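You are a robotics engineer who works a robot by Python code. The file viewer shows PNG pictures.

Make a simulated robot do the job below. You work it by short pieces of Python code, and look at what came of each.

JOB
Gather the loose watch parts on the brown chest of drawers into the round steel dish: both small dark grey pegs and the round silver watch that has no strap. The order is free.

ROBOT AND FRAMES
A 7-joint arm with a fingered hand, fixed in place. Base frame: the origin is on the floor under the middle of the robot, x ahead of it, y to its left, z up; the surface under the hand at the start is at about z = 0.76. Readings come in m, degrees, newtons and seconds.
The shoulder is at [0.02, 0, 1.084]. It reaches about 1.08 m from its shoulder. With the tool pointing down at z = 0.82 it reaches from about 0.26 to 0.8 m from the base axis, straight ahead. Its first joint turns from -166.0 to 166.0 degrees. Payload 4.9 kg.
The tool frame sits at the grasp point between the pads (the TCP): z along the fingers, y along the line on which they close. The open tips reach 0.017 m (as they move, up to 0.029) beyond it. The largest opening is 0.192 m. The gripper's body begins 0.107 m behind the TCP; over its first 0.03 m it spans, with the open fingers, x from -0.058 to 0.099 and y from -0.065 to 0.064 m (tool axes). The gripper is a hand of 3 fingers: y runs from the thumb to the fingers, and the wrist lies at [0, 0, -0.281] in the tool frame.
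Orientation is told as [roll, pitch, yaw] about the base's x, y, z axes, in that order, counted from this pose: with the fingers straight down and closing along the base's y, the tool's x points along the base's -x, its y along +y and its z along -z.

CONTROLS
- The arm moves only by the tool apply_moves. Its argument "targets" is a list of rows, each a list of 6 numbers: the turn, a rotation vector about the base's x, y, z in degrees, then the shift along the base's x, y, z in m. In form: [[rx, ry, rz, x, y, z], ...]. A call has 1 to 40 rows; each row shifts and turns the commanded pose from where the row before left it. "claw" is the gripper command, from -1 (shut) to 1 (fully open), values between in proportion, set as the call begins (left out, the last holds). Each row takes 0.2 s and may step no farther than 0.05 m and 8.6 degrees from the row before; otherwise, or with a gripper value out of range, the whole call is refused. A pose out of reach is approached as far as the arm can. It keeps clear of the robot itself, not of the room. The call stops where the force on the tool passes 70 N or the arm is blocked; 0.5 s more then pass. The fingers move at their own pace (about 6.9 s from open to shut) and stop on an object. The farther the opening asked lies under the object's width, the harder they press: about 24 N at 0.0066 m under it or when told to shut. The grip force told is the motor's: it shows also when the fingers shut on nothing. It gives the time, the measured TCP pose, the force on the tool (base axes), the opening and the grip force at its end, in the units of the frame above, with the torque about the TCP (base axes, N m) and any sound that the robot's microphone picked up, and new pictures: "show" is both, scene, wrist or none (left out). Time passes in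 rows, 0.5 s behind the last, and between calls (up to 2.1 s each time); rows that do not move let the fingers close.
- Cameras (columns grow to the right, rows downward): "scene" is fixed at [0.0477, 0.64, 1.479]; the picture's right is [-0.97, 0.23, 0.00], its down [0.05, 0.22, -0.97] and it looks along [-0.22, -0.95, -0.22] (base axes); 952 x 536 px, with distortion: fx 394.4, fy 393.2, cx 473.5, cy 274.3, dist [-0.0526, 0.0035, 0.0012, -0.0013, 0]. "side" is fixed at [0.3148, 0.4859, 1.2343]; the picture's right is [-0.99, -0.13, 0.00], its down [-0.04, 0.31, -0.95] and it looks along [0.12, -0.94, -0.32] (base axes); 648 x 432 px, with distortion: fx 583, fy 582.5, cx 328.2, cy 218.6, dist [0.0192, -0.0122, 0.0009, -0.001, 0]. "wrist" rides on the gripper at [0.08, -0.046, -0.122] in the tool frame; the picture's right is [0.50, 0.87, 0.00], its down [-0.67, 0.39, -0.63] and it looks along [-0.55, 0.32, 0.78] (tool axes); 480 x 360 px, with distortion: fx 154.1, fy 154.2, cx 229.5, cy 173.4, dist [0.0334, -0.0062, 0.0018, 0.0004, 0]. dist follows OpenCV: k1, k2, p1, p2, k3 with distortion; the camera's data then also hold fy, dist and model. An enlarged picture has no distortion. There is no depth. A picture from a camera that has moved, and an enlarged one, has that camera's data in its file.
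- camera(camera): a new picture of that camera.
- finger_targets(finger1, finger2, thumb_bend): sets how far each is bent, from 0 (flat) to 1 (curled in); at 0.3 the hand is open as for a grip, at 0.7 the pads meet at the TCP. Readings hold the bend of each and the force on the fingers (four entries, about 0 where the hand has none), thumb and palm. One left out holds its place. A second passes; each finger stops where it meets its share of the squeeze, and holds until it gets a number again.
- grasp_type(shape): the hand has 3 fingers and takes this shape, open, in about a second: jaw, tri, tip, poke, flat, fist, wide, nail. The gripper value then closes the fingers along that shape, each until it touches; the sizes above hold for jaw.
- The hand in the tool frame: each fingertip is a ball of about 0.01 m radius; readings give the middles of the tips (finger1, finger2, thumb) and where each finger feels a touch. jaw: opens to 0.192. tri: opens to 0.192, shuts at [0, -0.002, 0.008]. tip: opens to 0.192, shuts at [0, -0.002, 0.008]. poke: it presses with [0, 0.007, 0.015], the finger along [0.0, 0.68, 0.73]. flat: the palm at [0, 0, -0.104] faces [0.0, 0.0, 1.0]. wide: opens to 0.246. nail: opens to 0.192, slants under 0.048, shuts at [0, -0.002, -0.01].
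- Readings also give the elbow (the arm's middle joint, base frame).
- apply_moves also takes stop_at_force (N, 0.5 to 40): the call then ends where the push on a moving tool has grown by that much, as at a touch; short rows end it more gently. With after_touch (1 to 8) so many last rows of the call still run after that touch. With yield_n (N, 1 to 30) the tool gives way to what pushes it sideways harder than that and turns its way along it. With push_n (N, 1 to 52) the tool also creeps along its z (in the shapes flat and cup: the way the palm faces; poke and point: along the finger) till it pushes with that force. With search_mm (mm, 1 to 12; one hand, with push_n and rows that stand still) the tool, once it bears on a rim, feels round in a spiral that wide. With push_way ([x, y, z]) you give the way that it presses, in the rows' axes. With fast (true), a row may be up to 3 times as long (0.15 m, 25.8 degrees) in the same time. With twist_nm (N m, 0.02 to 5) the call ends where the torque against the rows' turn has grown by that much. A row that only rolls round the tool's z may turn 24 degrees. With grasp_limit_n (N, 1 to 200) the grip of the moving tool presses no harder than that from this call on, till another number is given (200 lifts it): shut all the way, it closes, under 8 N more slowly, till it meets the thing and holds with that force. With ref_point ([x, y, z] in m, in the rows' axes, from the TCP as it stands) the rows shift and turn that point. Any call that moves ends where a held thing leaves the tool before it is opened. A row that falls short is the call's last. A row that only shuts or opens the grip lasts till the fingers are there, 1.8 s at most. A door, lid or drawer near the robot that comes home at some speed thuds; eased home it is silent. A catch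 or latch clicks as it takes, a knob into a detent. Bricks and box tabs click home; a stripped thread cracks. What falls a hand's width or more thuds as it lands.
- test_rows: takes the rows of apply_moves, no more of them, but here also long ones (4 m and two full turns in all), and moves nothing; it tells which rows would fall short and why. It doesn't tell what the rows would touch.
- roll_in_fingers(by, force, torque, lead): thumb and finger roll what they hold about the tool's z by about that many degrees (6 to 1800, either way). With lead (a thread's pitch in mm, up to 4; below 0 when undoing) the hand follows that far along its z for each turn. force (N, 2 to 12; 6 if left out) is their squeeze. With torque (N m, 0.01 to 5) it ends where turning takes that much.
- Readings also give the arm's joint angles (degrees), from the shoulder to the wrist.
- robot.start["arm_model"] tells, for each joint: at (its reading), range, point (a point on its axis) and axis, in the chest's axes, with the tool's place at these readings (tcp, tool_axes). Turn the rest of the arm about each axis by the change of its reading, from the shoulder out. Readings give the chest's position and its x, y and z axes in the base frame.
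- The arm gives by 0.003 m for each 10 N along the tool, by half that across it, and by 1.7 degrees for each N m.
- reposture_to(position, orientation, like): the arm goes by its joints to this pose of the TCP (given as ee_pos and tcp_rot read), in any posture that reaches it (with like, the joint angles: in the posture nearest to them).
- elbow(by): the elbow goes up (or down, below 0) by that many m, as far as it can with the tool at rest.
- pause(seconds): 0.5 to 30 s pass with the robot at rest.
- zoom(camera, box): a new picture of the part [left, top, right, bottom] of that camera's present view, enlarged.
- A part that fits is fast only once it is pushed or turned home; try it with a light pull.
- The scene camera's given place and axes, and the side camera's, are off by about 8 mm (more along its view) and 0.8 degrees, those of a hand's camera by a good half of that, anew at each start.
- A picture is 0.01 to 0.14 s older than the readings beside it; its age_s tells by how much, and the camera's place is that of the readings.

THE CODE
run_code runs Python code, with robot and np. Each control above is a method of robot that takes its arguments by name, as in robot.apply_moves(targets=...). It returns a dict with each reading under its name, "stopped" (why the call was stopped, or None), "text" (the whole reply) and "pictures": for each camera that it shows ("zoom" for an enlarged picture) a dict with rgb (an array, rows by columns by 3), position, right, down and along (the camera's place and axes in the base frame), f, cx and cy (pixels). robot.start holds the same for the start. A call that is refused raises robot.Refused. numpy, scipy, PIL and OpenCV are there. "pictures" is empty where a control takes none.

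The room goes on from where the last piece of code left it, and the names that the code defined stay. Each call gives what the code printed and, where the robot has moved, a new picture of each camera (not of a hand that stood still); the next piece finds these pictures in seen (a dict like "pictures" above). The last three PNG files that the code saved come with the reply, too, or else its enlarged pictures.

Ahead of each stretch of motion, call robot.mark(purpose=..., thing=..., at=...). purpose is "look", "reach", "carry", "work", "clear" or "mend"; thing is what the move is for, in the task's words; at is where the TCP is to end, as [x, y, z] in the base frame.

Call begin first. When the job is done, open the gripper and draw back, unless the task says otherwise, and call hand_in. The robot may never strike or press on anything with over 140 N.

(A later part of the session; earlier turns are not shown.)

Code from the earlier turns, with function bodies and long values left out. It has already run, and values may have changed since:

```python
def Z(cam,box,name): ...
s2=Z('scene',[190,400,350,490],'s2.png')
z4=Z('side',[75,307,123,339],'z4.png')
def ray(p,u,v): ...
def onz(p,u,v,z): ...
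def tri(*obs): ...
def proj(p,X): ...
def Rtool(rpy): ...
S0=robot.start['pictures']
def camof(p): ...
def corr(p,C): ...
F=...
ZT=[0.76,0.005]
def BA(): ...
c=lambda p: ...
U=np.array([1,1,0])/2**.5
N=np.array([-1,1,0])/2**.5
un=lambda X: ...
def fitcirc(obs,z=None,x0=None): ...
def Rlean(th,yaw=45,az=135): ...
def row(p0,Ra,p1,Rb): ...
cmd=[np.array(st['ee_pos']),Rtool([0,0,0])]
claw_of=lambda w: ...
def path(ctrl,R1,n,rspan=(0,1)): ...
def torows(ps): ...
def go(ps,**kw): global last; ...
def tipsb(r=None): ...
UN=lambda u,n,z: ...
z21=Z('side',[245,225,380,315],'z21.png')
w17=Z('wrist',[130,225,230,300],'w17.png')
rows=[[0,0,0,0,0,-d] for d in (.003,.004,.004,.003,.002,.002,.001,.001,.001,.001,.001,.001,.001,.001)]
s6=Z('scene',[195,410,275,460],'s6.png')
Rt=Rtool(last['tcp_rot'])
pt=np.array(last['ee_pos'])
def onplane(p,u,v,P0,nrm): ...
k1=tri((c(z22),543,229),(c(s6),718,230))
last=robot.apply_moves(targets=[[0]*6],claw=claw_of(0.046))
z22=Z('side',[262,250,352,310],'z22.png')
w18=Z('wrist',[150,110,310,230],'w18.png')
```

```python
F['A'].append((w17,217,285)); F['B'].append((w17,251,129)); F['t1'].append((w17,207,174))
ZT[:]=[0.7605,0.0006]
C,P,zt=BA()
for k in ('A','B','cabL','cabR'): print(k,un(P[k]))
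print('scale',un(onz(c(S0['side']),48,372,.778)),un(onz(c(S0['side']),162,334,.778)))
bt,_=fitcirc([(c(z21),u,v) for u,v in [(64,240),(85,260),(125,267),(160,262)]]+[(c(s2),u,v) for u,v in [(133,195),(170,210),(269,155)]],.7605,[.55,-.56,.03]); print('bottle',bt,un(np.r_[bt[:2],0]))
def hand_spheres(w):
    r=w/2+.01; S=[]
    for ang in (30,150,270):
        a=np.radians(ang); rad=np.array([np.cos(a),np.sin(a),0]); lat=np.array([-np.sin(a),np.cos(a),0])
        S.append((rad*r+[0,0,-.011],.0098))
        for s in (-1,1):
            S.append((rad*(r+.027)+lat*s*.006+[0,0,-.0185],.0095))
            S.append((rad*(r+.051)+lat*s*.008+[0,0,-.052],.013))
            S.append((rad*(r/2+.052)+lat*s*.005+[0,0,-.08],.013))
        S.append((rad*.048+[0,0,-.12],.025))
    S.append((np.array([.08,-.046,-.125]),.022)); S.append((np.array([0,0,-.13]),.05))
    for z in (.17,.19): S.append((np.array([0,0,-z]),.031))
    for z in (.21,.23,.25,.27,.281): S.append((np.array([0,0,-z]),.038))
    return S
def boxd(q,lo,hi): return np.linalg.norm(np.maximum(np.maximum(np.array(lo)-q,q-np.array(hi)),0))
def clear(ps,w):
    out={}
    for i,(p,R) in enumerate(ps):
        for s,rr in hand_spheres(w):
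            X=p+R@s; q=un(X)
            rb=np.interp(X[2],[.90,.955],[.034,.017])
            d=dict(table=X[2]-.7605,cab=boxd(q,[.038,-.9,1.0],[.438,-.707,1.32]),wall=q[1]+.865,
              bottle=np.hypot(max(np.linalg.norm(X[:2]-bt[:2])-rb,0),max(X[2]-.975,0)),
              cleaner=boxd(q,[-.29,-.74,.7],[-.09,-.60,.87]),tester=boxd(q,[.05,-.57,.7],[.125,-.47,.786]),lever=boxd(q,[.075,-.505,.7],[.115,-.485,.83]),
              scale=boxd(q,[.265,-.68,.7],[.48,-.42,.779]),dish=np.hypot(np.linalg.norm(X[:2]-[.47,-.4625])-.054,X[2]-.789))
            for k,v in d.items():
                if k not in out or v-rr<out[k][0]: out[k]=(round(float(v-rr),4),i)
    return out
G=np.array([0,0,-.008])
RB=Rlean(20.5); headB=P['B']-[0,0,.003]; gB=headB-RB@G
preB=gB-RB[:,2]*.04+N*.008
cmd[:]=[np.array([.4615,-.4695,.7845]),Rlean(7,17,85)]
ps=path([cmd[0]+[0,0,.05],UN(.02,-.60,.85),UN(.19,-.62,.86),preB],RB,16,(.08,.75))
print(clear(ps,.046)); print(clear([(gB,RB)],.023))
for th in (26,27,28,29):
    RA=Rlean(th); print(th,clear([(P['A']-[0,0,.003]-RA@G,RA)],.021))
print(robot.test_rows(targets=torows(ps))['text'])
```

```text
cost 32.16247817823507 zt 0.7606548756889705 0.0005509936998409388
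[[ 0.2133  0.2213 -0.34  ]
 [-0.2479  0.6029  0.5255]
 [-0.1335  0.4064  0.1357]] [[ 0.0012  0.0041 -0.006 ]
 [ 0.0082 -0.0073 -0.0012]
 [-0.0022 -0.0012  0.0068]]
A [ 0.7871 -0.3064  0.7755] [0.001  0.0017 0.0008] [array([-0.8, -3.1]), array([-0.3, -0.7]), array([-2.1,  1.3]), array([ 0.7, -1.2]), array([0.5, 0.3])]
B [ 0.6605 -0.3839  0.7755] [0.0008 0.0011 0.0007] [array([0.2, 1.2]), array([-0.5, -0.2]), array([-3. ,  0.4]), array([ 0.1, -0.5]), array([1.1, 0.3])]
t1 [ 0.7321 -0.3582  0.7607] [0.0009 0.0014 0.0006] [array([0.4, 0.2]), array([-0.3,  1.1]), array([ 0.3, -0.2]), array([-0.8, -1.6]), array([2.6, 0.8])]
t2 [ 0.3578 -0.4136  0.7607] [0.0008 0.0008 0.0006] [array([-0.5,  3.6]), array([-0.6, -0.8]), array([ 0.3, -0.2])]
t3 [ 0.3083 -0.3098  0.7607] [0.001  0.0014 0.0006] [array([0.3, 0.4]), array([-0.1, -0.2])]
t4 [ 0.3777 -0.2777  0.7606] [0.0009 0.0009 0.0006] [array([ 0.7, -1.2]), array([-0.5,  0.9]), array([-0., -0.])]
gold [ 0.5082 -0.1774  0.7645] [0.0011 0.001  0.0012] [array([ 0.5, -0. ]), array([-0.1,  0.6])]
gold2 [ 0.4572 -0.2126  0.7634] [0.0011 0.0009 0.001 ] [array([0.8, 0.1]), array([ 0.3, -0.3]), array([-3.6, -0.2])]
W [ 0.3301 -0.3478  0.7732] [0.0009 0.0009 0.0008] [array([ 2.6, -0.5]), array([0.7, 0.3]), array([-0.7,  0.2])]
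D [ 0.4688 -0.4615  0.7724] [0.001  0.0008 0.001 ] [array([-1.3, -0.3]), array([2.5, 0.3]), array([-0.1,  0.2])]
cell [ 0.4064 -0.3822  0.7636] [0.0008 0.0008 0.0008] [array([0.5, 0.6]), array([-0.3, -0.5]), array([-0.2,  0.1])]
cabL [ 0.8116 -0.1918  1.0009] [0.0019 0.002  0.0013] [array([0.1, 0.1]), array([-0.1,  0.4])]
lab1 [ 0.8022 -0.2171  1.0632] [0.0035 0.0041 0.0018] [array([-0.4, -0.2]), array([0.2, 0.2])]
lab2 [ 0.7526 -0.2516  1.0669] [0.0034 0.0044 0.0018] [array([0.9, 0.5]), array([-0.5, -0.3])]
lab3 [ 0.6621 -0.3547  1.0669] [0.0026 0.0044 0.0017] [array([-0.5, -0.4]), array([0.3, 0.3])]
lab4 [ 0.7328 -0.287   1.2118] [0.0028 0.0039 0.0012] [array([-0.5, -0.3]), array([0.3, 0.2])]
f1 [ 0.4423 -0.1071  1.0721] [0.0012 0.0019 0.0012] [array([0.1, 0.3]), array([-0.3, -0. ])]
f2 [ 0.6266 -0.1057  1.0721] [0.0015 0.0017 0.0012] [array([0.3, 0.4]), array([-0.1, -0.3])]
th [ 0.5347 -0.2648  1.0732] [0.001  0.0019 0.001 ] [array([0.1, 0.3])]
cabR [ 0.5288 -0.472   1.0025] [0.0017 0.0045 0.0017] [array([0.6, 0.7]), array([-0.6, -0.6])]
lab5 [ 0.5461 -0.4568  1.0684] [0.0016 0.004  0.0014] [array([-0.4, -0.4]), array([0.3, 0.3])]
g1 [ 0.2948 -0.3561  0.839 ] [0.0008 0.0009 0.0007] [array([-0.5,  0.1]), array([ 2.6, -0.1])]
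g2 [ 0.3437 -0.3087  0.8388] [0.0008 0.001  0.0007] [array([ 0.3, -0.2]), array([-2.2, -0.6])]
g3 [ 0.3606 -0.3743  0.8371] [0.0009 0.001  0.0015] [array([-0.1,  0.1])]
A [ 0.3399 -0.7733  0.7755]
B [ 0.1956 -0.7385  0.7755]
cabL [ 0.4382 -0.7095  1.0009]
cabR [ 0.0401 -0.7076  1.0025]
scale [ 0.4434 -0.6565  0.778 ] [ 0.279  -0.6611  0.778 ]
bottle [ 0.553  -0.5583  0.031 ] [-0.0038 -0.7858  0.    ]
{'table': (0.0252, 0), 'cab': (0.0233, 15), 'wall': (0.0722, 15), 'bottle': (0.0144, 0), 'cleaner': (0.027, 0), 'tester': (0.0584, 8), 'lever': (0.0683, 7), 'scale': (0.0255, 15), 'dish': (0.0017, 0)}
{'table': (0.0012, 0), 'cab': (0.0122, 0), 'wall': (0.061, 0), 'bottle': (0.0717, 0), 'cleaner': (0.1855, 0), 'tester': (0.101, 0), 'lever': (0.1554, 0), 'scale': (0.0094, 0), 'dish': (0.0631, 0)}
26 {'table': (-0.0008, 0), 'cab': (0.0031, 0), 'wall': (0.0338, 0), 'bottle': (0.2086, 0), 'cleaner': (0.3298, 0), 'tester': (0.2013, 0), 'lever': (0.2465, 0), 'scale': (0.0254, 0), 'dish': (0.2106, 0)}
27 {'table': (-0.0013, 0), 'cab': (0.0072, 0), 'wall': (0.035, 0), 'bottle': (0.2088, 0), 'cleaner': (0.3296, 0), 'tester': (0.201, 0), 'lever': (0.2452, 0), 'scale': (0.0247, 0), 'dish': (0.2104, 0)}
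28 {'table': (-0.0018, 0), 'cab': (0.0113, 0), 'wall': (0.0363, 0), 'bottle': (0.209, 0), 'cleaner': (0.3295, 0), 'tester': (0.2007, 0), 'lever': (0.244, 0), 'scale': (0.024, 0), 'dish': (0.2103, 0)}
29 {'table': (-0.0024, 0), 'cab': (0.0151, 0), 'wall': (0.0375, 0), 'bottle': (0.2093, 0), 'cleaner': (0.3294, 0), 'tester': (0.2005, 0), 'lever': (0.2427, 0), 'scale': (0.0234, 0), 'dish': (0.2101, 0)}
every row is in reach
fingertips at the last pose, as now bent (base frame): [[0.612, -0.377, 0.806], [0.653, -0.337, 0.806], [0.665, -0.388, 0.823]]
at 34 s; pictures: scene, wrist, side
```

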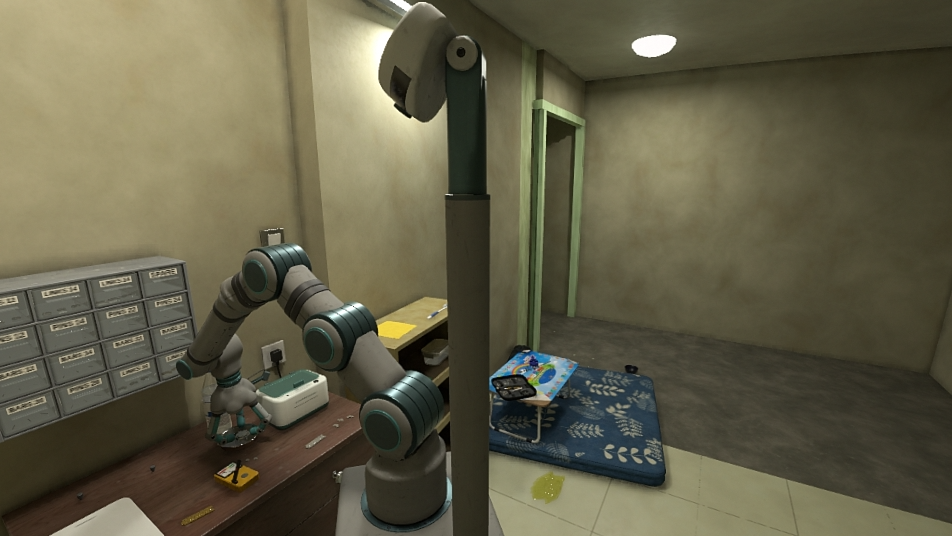

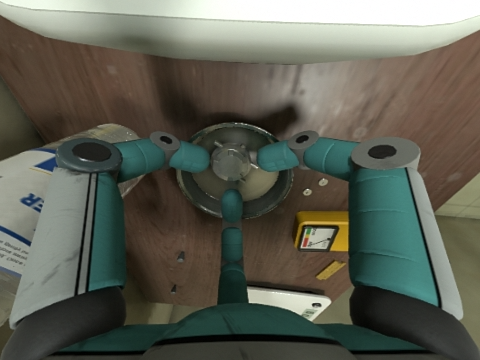

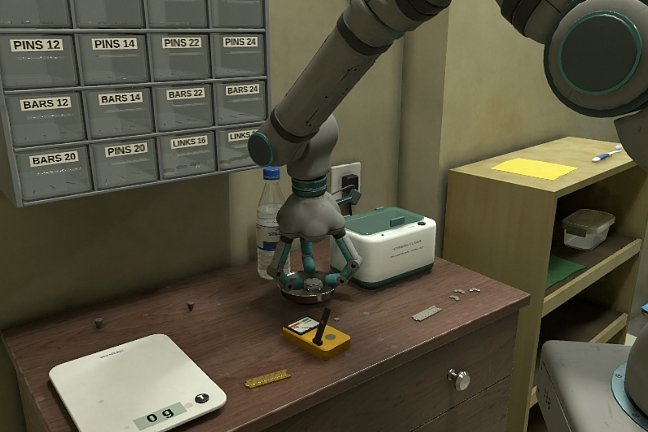

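```python
up=cmd[0]+[0,0,.022]+N*.003
robot.mark(purpose='clear',thing='round silver watch',at=[float(x) for x in up])
r=go(path([up],cmd[1],3))
ps=path([UN(.02,-.605,.84),UN(.19,-.63,.86),preB],RB,14,(0,.72))
print(clear(ps,.046))
robot.mark(purpose='reach',thing='small dark grey peg (nearer)',at=[float(x) for x in gB])
r=go(ps,claw=claw_of(0.022)); print(tipsb())
w19=Z('wrist',[170,100,290,190],'w19.png'); print(proj(c(w19),P['B']))
z23=Z('side',[80,100,410,320],'z23.png')
s7=Z('scene',[60,300,400,492],'s7.png')
```

```text
time_s: 35.6
ee_pos: [0.4597, -0.4671, 0.8067]
tcp_rot: [-6.6, 2.5, 17.1]
ft_force: [-0.3, 0.6, 0.6]
wrist_torque: [0.0, 0.02, 0.04]
width: 0.0477
grasp_force: 0.0
shape: nail
bend: [0.65, 0.65, 0.53]
finger forces: [0.0, 0.1, 0.0, 0.0, 0.0, 0.0]
fingertips: [[0.0293, 0.0161, -0.0104], [-0.028, 0.0167, -0.0097], [-0.0009, -0.0324, -0.0108]]
joint angles: [38.2, 43.1, -3.8, 92.9, -8.3, 44.1, -139.8]
elbow: [0.231, -0.1686, 1.3309]
joints allow a turn about the tool's z of: [310.0, -30.0]
chest position: [-0.0002, -0.0011, 1.0839]
chest axes: [[1.0, 0.0002, -0.0001], [-0.0002, 1.0, 0.0], [0.0001, 0.0, 1.0]]
cmd [ 0.4594 -0.4674  0.8065]
{'table': (0.0367, 13), 'cab': (0.0233, 13), 'wall': (0.0722, 13), 'bottle': (0.0186, 0), 'cleaner': (0.03, 0), 'tester': (0.0531, 5), 'lever': (0.0663, 6), 'scale': (0.0255, 13), 'dish': (0.0215, 0)}
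time_s: 38.8
ee_pos: [0.648, -0.3698, 0.8033]
tcp_rot: [-20.6, 0.2, 45.1]
ft_force: [0.5, -0.1, 0.0]
wrist_torque: [0.0, -0.02, -0.04]
width: 0.0217
grasp_force: 0.1
shape: nail
bend: [0.71, 0.71, 0.59]
finger forces: [0.0, 0.0, 0.0, 0.0, 0.0, 0.1]
fingertips: [[0.0178, 0.0099, -0.0094], [-0.0183, 0.0114, -0.0098], [0.0002, -0.0209, -0.01]]
joint angles: [22.3, 45.5, -1.1, 89.1, -16.8, 28.5, -144.0]
elbow: [0.2832, -0.1098, 1.3113]
joints allow a turn about the tool's z of: [310.0, -20.0]
chest position: [-0.0002, -0.0011, 1.0839]
chest axes: [[1.0, 0.0002, -0.0001], [-0.0002, 1.0, 0.0], [0.0001, 0.0, 1.0]]
cmd [ 0.6469 -0.3703  0.8025]
[[ 0.6265 -0.3735  0.8087]
 [ 0.6509 -0.3469  0.8084]
 [ 0.6593 -0.3812  0.82  ]]
w19.png (358, 480, 3) {'position': array([ 0.5924, -0.4264,  0.9343]), 'right': array([-0.9287,  0.2139, -0.3029]), 'down': array([0.058 , 0.8906, 0.4512]), 'along': array([ 0.3662,  0.4014, -0.8395]), 'f': 616.3, 'cx': 238.1, 'cy': 291.9, 'age_s': 0.033}
[219.4259 185.7273]
z23.png (436, 648, 3) {'position': array([0.3148, 0.4859, 1.2343]), 'right': array([-0.9918, -0.1275,  0.    ]), 'down': array([-0.0405,  0.3149, -0.9483]), 'along': array([ 0.1209, -0.9405, -0.3175]), 'f': 1148.6, 'cx': 486.8, 'cy': 235.1, 'age_s': 0.023}
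s7.png (537, 952, 3) {'position': array([0.0477, 0.64  , 1.479 ]), 'right': array([-0.9742,  0.2255,  0.    ]), 'down': array([ 0.0503,  0.2172, -0.9748]), 'along': array([-0.2199, -0.9497, -0.223 ]), 'f': 1012.2, 'cx': 1140.9, 'cy': -65.8, 'age_s': 0.051}
at 39 s; pictures: scene, wrist, side, w19.png, z23.png, s7.png
```

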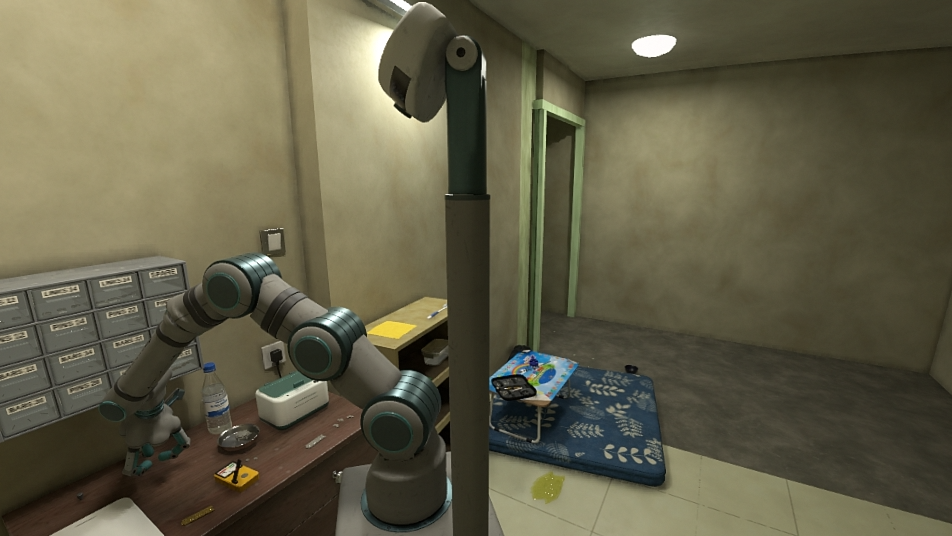

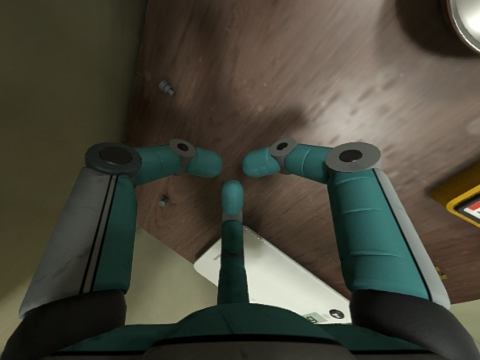

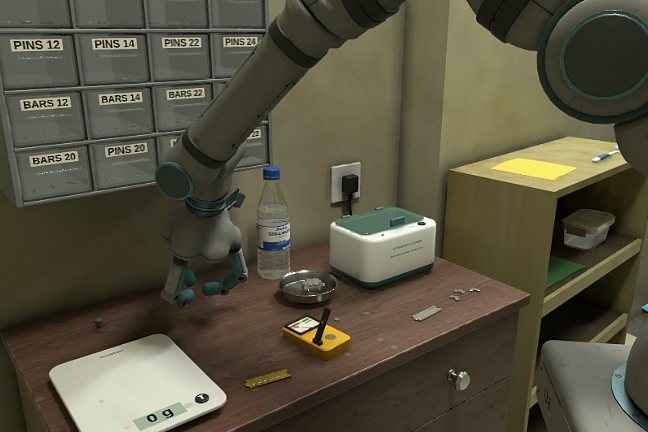

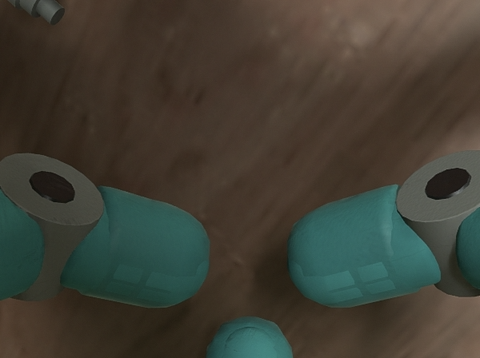

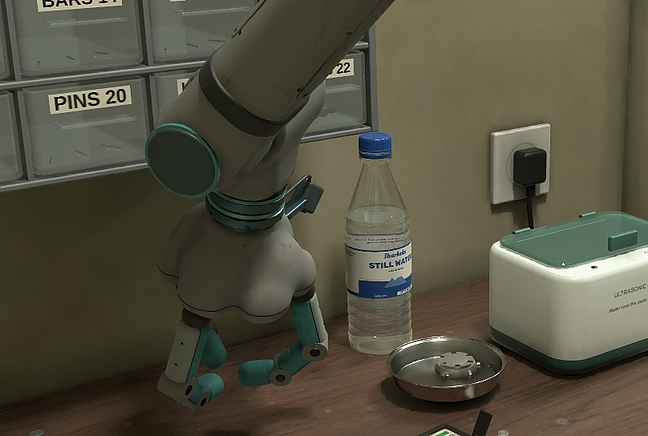

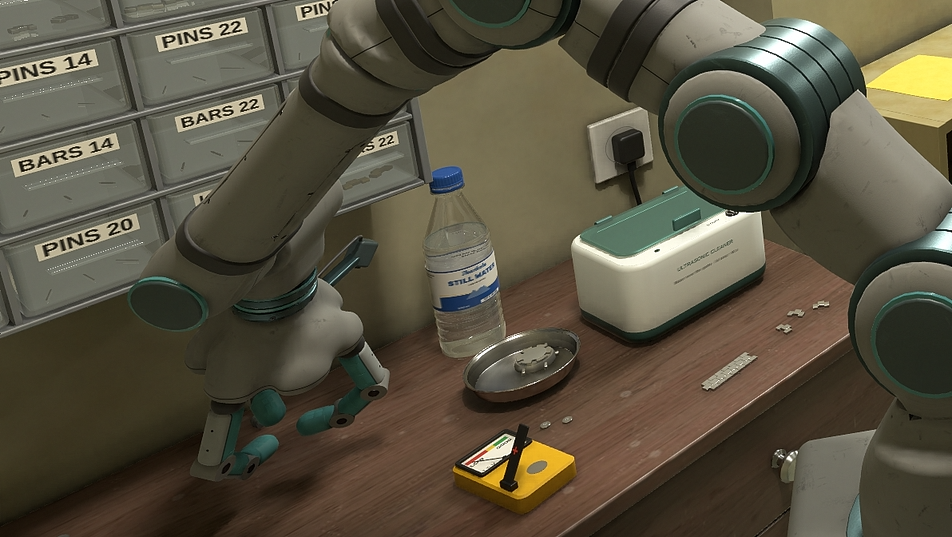

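```python
w20=Z('wrist',[126,58,206,118],'w20.png')
print(un(onz(c(seen['wrist']),166,88,.766)), onz(c(seen['wrist']),166,88,.766))
X=onz(c(seen['wrist']),166,88,.766)
print(proj(c(S0['side']),X),proj(c(S0['scene']),X))
z24=Z('side',[140,255,260,335],'z24.png')
s8=Z('scene',[100,425,200,482],'s8.png')
```

```text
w20.png (358, 480, 3) {'position': array([ 0.592 , -0.4263,  0.9341]), 'right': array([-0.9286,  0.2137, -0.3033]), 'down': array([0.0578, 0.8907, 0.451 ]), 'along': array([ 0.3666,  0.4012, -0.8394]), 'f': 933.4, 'cx': 619.1, 'cy': 689.7, 'age_s': 0.052}
[ 0.185  -0.8264  0.766 ] [ 0.7151 -0.4535  0.766 ]
[175.5332 288.7636] [144.458  455.2515]
z24.png (436, 648, 3) {'position': array([0.3148, 0.4859, 1.2343]), 'right': array([-0.9918, -0.1275,  0.    ]), 'down': array([-0.0405,  0.3149, -0.9483]), 'along': array([ 0.1209, -0.9405, -0.3175]), 'f': 3159.0, 'cx': 1016.7, 'cy': -195.2, 'age_s': 0.023}
s8.png (537, 952, 3) {'position': array([0.0477, 0.64  , 1.479 ]), 'right': array([-0.9742,  0.2255,  0.    ]), 'down': array([ 0.0503,  0.2172, -0.9748]), 'along': array([-0.2199, -0.9497, -0.223 ]), 'f': 3242.8, 'cx': 3264.3, 'cy': -1279.4, 'age_s': 0.051}
at 39 s; pictures: w20.png, z24.png, s8.png
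```

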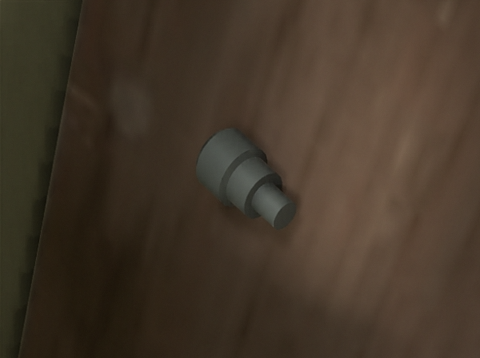

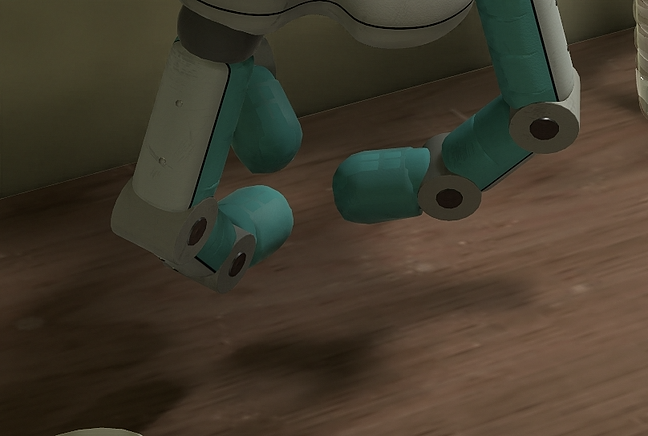

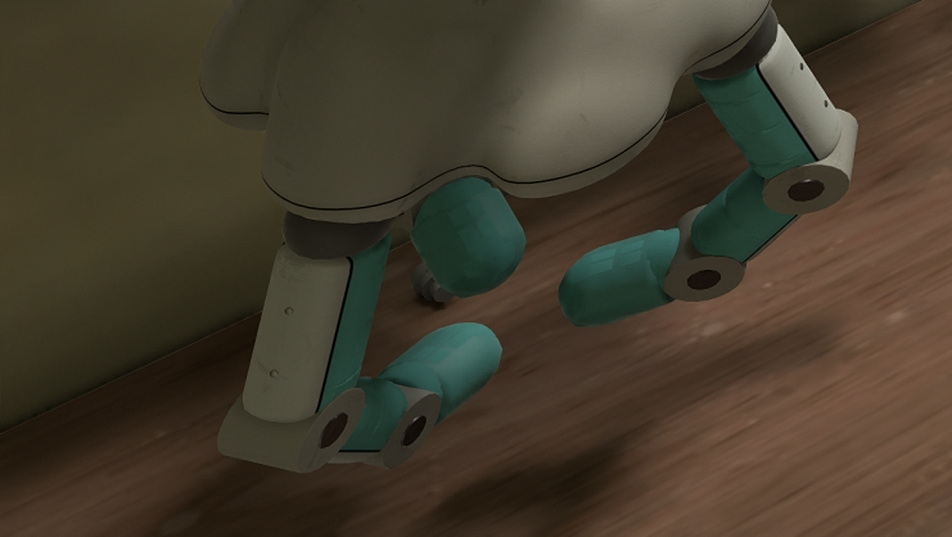

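```python
RA=Rlean(28); GA=np.array([0,0,-.008]); gA=P['A']-[0,0,.003]-RA@GA+[0,0,.002]
preA=gA-RA[:,2]*.032+N*.004
ps=path([cmd[0]+U*.04+[0,0,.014],preA-RA[:,2]*.03,preA],RA,11,(0,.6))
print(clear(ps,.022))
t=robot.test_rows(targets=torows(ps))['text']; print(t)
assert t.startswith('every')
robot.mark(purpose='reach',thing='small dark grey peg (farther)',at=[float(x) for x in gA])
r=go(ps); print(tipsb())
w21=Z('wrist',[170,110,290,200],'w21.png'); print(proj(c(w21),P['A']))
z25=Z('side',[55,270,175,350],'z25.png')
s9=Z('scene',[0,360,280,518],'s9.png')
```

```text
{'table': (0.0283, 10), 'cab': (0.0132, 10), 'wall': (0.0548, 10), 'bottle': (0.0958, 0), 'cleaner': (0.1975, 0), 'tester': (0.0923, 0), 'lever': (0.145, 0), 'scale': (0.0274, 2), 'dish': (0.0782, 0)}
every row is in reach
fingertips at the last pose, as now bent (base frame): [[0.754, -0.298, 0.799], [0.779, -0.272, 0.799], [0.786, -0.305, 0.814]]
time_s: 41.6
ee_pos: [0.7754, -0.2949, 0.7949]
tcp_rot: [-27.9, 0.2, 45.0]
ft_force: [-0.2, 0.3, -1.1]
wrist_torque: [-0.01, -0.02, -0.02]
width: 0.0217
grasp_force: 0.2
shape: nail
bend: [0.71, 0.71, 0.59]
finger forces: [0.0, 0.0, 0.0, 0.0, 0.0, 0.1]
fingertips: [[0.0178, 0.0099, -0.0094], [-0.0183, 0.0114, -0.0098], [0.0002, -0.0209, -0.01]]
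joint angles: [12.1, 55.8, -1.0, 75.2, -31.1, 29.7, -122.6]
elbow: [0.3332, -0.0664, 1.2552]
joints allow a turn about the tool's z of: [290.0, -50.0]
chest position: [-0.0002, -0.0011, 1.0839]
chest axes: [[1.0, 0.0002, -0.0001], [-0.0002, 1.0, 0.0], [0.0001, 0.0, 1.0]]
cmd [ 0.7763 -0.2956  0.7957]
[[ 0.7535 -0.2982  0.7986]
 [ 0.778  -0.2716  0.7982]
 [ 0.7851 -0.3047  0.8135]]
w21.png (358, 480, 3) {'position': array([ 0.7071, -0.341 ,  0.9255]), 'right': array([-0.8953,  0.1873, -0.4042]), 'down': array([0.0245, 0.9267, 0.375 ]), 'along': array([ 0.4448,  0.3259, -0.8342]), 'f': 615.8, 'cx': 238.1, 'cy': 252.2, 'age_s': 0.051}
[224.843  172.2099]
z25.png (436, 648, 3) {'position': array([0.3148, 0.4859, 1.2343]), 'right': array([-0.9918, -0.1275,  0.    ]), 'down': array([-0.0405,  0.3149, -0.9483]), 'along': array([ 0.1209, -0.9405, -0.3175]), 'f': 3171.9, 'cx': 1478.7, 'cy': -277.4, 'age_s': 0.022}
s9.png (537, 952, 3) {'position': array([0.0477, 0.64  , 1.479 ]), 'right': array([-0.9742,  0.2255,  0.    ]), 'down': array([ 0.0503,  0.2172, -0.9748]), 'along': array([-0.2199, -0.9497, -0.223 ]), 'f': 1153.4, 'cx': 1524.9, 'cy': -251.8, 'age_s': 0.051}
at 42 s; pictures: scene, wrist, side, w21.png, z25.png, s9.png
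```

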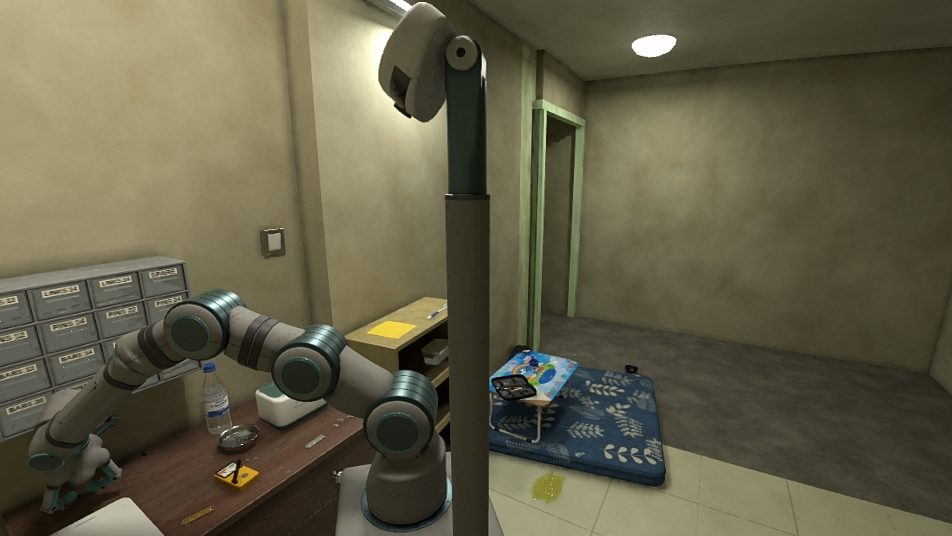

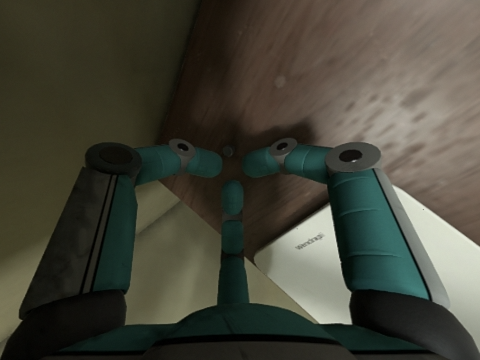

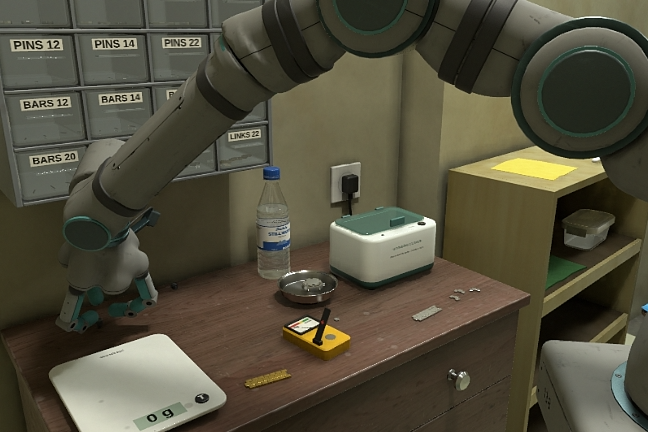

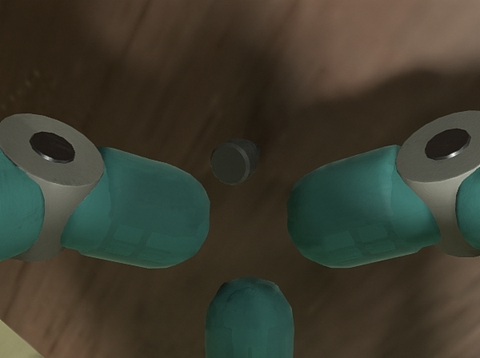

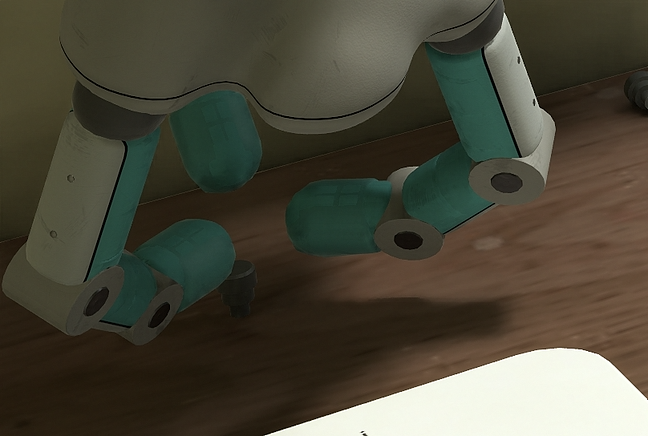

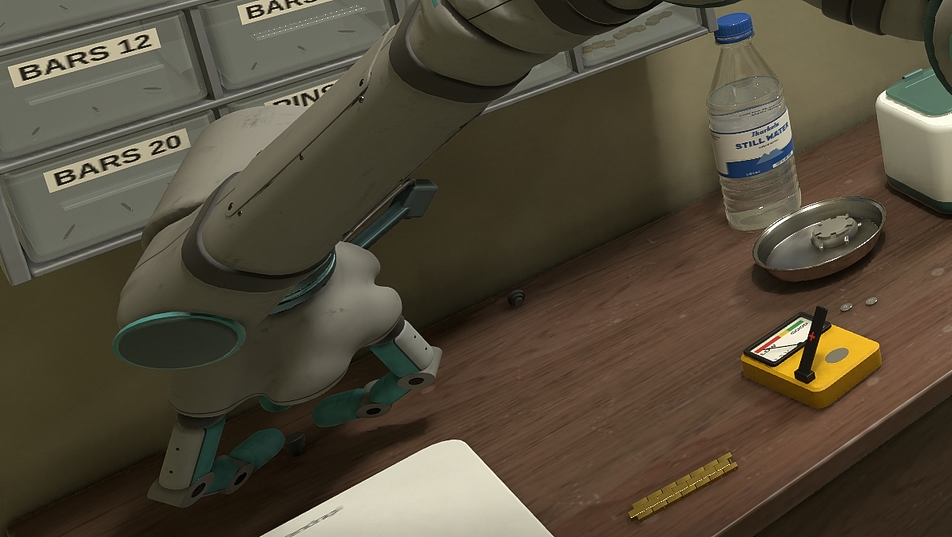

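```python
Rt=Rtool(last['tcp_rot']); pt=np.array(last['ee_pos'])
T=tipsb()
print('wrist tips',[proj(c(w21),t) for t in T],'axis',proj(c(w21),pt+Rt@[0,0,-.01]),proj(c(w21),pt+Rt@[0,0,.02]))
print('side tips',[proj(c(z25),t) for t in T],proj(c(z25),P['A']))
def knuck(r,ang,sgn,dr,ax):
    a=np.radians(ang); return np.array([np.cos(a),np.sin(a),0])*(r+dr)+np.array([-np.sin(a),np.cos(a),0])*sgn*.0115+[0,0,ax]
for nm,ang,sgn,p in (('f1',30,-1,w21),('th',270,1,w21),('f1',30,1,z25),('f2',150,-1,z25)):
    print(nm,proj(c(p),pt+Rt@knuck(.021,ang,sgn,.0265,-.0185)))
X,e=tri((c(w21),230,164),(c(z4),318,171)); print(X,e,un(X), Rt.T@(X-pt))
X=onz(c(w21),230,164,.7755); print(X,un(X),Rt.T@(X-pt))
print('cam in tool',Rt.T@(w21['position']-pt),Rt.T@(seen['wrist']['position']-pt), RA.T@(w21['position']-cmd[0]))
z26=Z('side',[150,272,198,304],'z26.png')
s10=Z('scene',[124,442,164,465],'s10.png')
z27=Z('side',[20,120,200,240],'z27.png')
```

```text
wrist tips [array([325.5423, 224.9379]), array([246.8581, 328.9323]), array([161.7639, 226.4119])] axis [244.7117 263.6602] [243.041  190.1916]
side tips [array([320.0165, 218.3884]), array([195.8521, 256.808 ]), array([223.8391, 156.0718])] [234.9629 268.0186]
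f1 [441.4205 152.3018]
th [ 51.8075 152.9582]
f1 [411.067  242.9973]
f2 [160.6067 315.6227]
[ 0.787  -0.3078  0.7739] [0.0009, 0.0009] [ 0.3388 -0.7741  0.7739] [ 0.0008 -0.0055  0.0267]
[ 0.7851 -0.3085  0.7755] [ 0.337  -0.7733  0.7755] [ 0.0027 -0.0055  0.0249]
cam in tool [ 0.0813 -0.0471 -0.1225] [ 0.0813 -0.0471 -0.1225] [ 0.081  -0.046  -0.1225]
z26.png (436, 648, 3) {'position': array([0.3148, 0.4859, 1.2343]), 'right': array([-0.9918, -0.1275,  0.    ]), 'down': array([-0.0405,  0.3149, -0.9483]), 'along': array([ 0.1209, -0.9405, -0.3175]), 'f': 7905.5, 'cx': 2409.3, 'cy': -720.9, 'age_s': 0.022}
s10.png (537, 952, 3) {'position': array([0.0477, 0.64  , 1.479 ]), 'right': array([-0.9742,  0.2255,  0.    ]), 'down': array([ 0.0503,  0.2172, -0.9748]), 'along': array([-0.2199, -0.9497, -0.223 ]), 'f': 5373.8, 'cx': 5173.3, 'cy': -2291.9, 'age_s': 0.051}
z27.png (436, 648, 3) {'position': array([0.3148, 0.4859, 1.2343]), 'right': array([-0.9918, -0.1275,  0.    ]), 'down': array([-0.0405,  0.3149, -0.9483]), 'along': array([ 0.1209, -0.9405, -0.3175]), 'f': 2116.5, 'cx': 1112.4, 'cy': 358.2, 'age_s': 0.022}
at 42 s; pictures: z26.png, s10.png, z27.png
```

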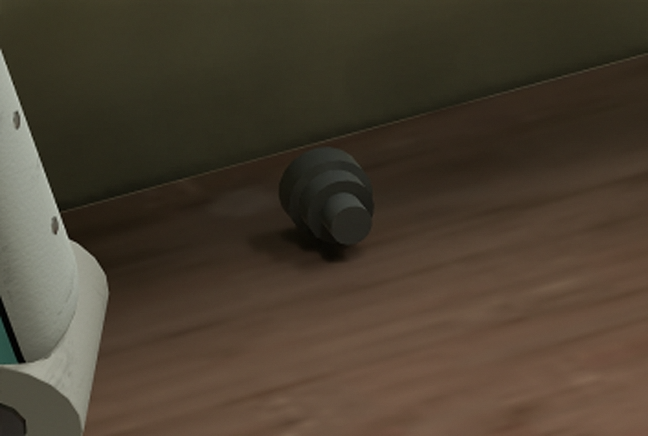

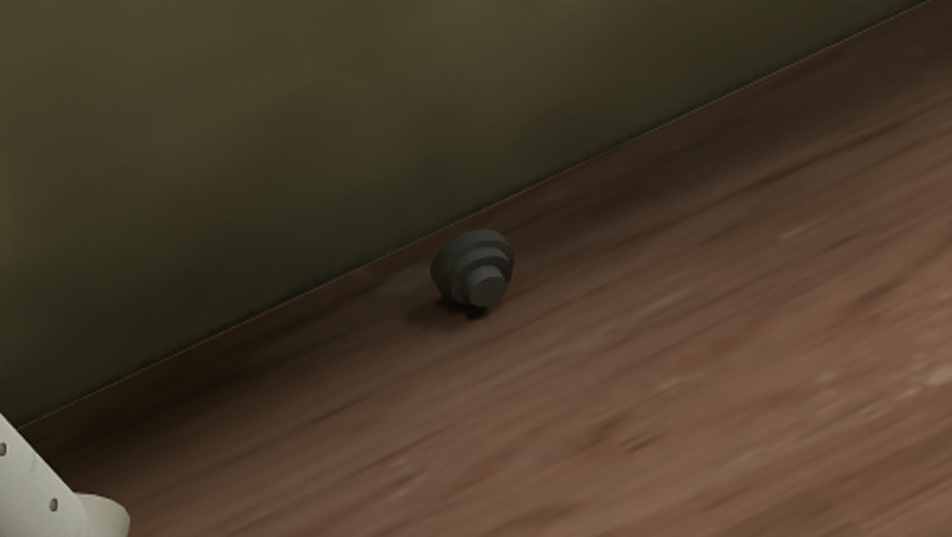

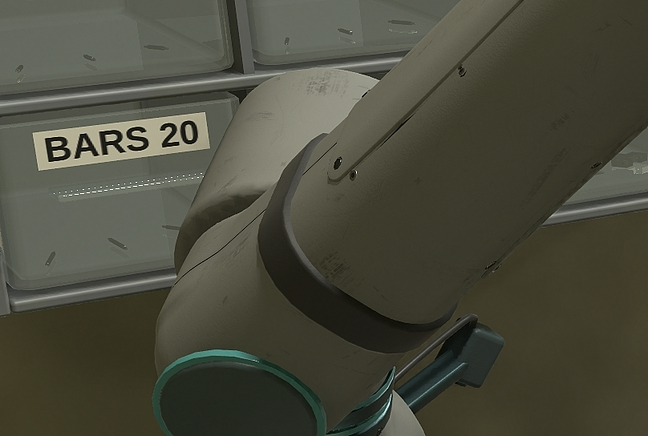

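```python
gA2=gA+[0,0,.001]-N*.0003-U*.0005
ps=path([gA2-RA[:,2]*.015,gA2],RA,7)
r=go(ps,stop_at_force=2.5); print(tipsb())
w22=Z('wrist',[190,140,270,200],'w22.png')
z28=Z('side',[60,292,150,352],'z28.png')
s11=Z('scene',[35,465,125,516],'s11.png')
```

```text
time_s: 43.6
ee_pos: [0.7902, -0.3101, 0.7673]
tcp_rot: [-27.9, 0.2, 45.0]
ft_force: [-0.5, 0.7, -0.8]
wrist_torque: [0.0, 0.01, 0.01]
width: 0.0217
grasp_force: 0.1
shape: nail
bend: [0.71, 0.71, 0.59]
finger forces: [0.0, 0.0, 0.0, 0.0, 0.1, 0.0]
fingertips: [[0.0178, 0.0099, -0.0094], [-0.0183, 0.0114, -0.0098], [0.0002, -0.0209, -0.01]]
joint angles: [12.9, 61.5, -1.6, 69.4, -30.1, 29.9, -124.4]
elbow: [0.3454, -0.0724, 1.2252]
joints allow a turn about the tool's z of: [300.0, -40.0]
chest position: [-0.0002, -0.0011, 1.0839]
chest axes: [[1.0, 0.0002, -0.0001], [-0.0002, 1.0, 0.0], [0.0001, 0.0, 1.0]]
cmd [ 0.7896 -0.3097  0.7684]
[[ 0.7683 -0.3134  0.771 ]
 [ 0.7928 -0.2868  0.7706]
 [ 0.7999 -0.3199  0.7859]]
w22.png (358, 480, 3) {'position': array([ 0.7212, -0.355 ,  0.8978]), 'right': array([-0.8952,  0.1857, -0.4052]), 'down': array([0.0225, 0.9267, 0.375 ]), 'along': array([ 0.4452,  0.3266, -0.8338]), 'f': 922.0, 'cx': 237.0, 'cy': 199.4, 'age_s': 0.041}
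z28.png (436, 648, 3) {'position': array([0.3148, 0.4859, 1.2343]), 'right': array([-0.9918, -0.1275,  0.    ]), 'down': array([-0.0405,  0.3149, -0.9483]), 'along': array([ 0.1209, -0.9405, -0.3175]), 'f': 4233.0, 'cx': 1936.8, 'cy': -529.8, 'age_s': 0.045}
s11.png (537, 952, 3) {'position': array([0.0477, 0.64  , 1.479 ]), 'right': array([-0.9742,  0.2255,  0.    ]), 'down': array([ 0.0503,  0.2172, -0.9748]), 'along': array([-0.2199, -0.9497, -0.223 ]), 'f': 3394.0, 'cx': 4106.0, 'cy': -1729.7, 'age_s': 0.04}
at 44 s; pictures: scene, wrist, side, w22.png, z28.png, s11.png
```

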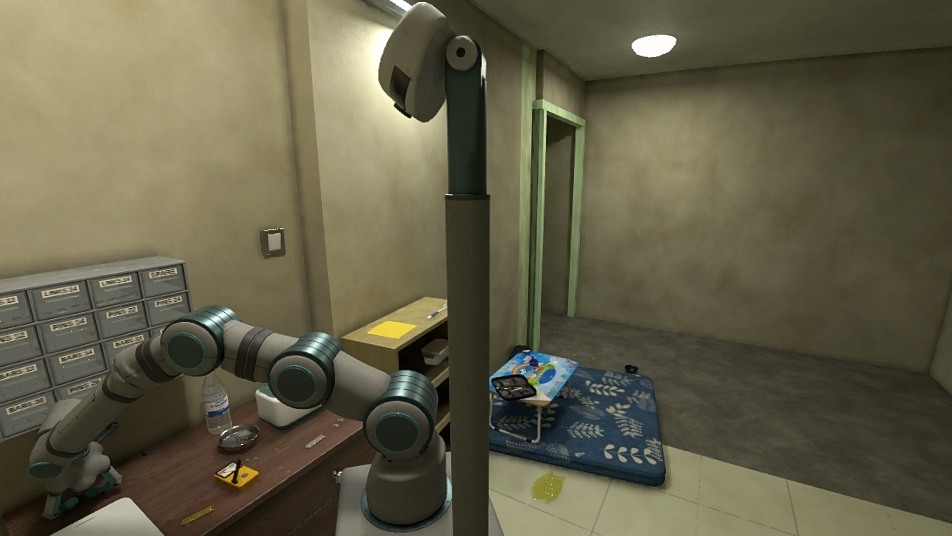

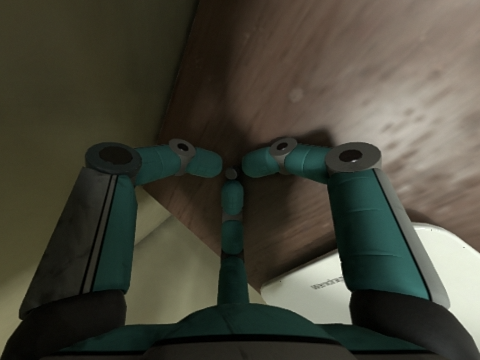

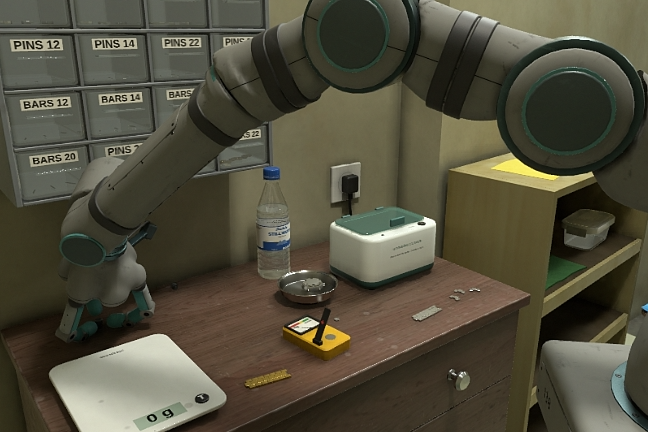

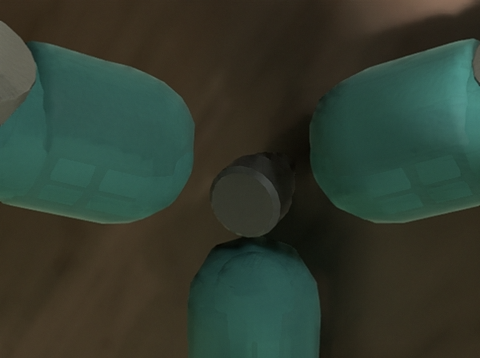

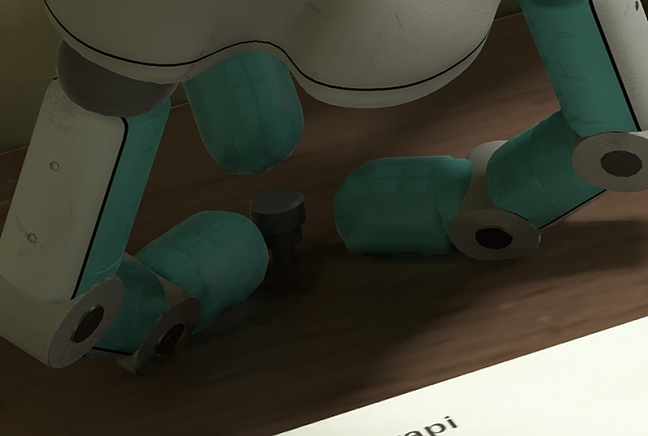

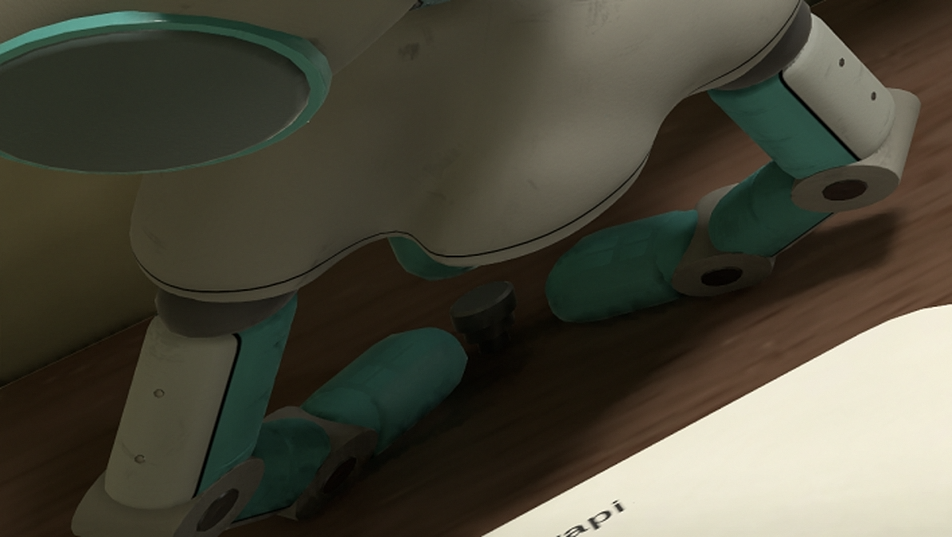

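```python
last=robot.apply_moves(targets=[[0]*6]*3,claw=-1,grasp_limit_n=4); print(last['text']); print(tipsb())
w22=Z('wrist',[190,140,270,200],'w22.png')
z28=Z('side',[75,302,135,342],'z28.png')
s11=Z('scene',[50,478,110,512],'s11.png')
```

```text
time_s: 45.1
ee_pos: [0.7897, -0.3089, 0.7702]
tcp_rot: [-28.0, 0.1, 45.0]
ft_force: [-1.6, -0.1, 1.4]
mean force: [-0.08, 0.29, 0.48]
wrist_torque: [-0.02, 0.02, -0.01]
width: 0.0074
grasp_force: 4.0
shape: nail
bend: [0.74, 0.74, 0.62]
finger forces: [2.9, 3.2, 0.0, 0.0, 3.8, 0.0]
fingertips: [[0.0111, 0.0057, -0.0103], [-0.0126, 0.0064, -0.0099], [0.0005, -0.013, -0.0107]]
touch: [[0.0042, 0.0043, -0.0016], [-0.0052, 0.0047, -0.0015], [-0.0001, -0.0073, -0.0032]]
joint angles: [12.9, 61.4, -1.5, 69.5, -30.1, 29.9, -124.4]
elbow: [0.3467, -0.0764, 1.2246]
joints allow a turn about the tool's z of: [300.0, -40.0]
chest position: [-0.0002, -0.0011, 1.0839]
chest axes: [[1.0, 0.0002, -0.0001], [-0.0002, 1.0, 0.0], [0.0001, 0.0, 1.0]]
[[ 0.7749 -0.3098  0.7766]
 [ 0.7913 -0.2927  0.7759]
 [ 0.7939 -0.3138  0.7858]]
w22.png (358, 480, 3) {'position': array([ 0.7207, -0.3555,  0.899 ]), 'right': array([-0.8946,  0.1867, -0.406 ]), 'down': array([0.023 , 0.9267, 0.3752]), 'along': array([ 0.4463,  0.3263, -0.8333]), 'f': 922.0, 'cx': 237.0, 'cy': 199.4, 'age_s': 0.022}
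z28.png (436, 648, 3) {'position': array([0.3148, 0.4859, 1.2343]), 'right': array([-0.9918, -0.1275,  0.    ]), 'down': array([-0.0405,  0.3149, -0.9483]), 'along': array([ 0.1209, -0.9405, -0.3175]), 'f': 6343.8, 'cx': 2741.1, 'cy': -902.7, 'age_s': 0.026}
s11.png (537, 952, 3) {'position': array([0.0477, 0.64  , 1.479 ]), 'right': array([-0.9742,  0.2255,  0.    ]), 'down': array([ 0.0503,  0.2172, -0.9748]), 'along': array([-0.2199, -0.9497, -0.223 ]), 'f': 5071.9, 'cx': 5894.7, 'cy': -2776.5, 'age_s': 0.021}
at 45 s; pictures: scene, wrist, side, w22.png, z28.png, s11.png
```

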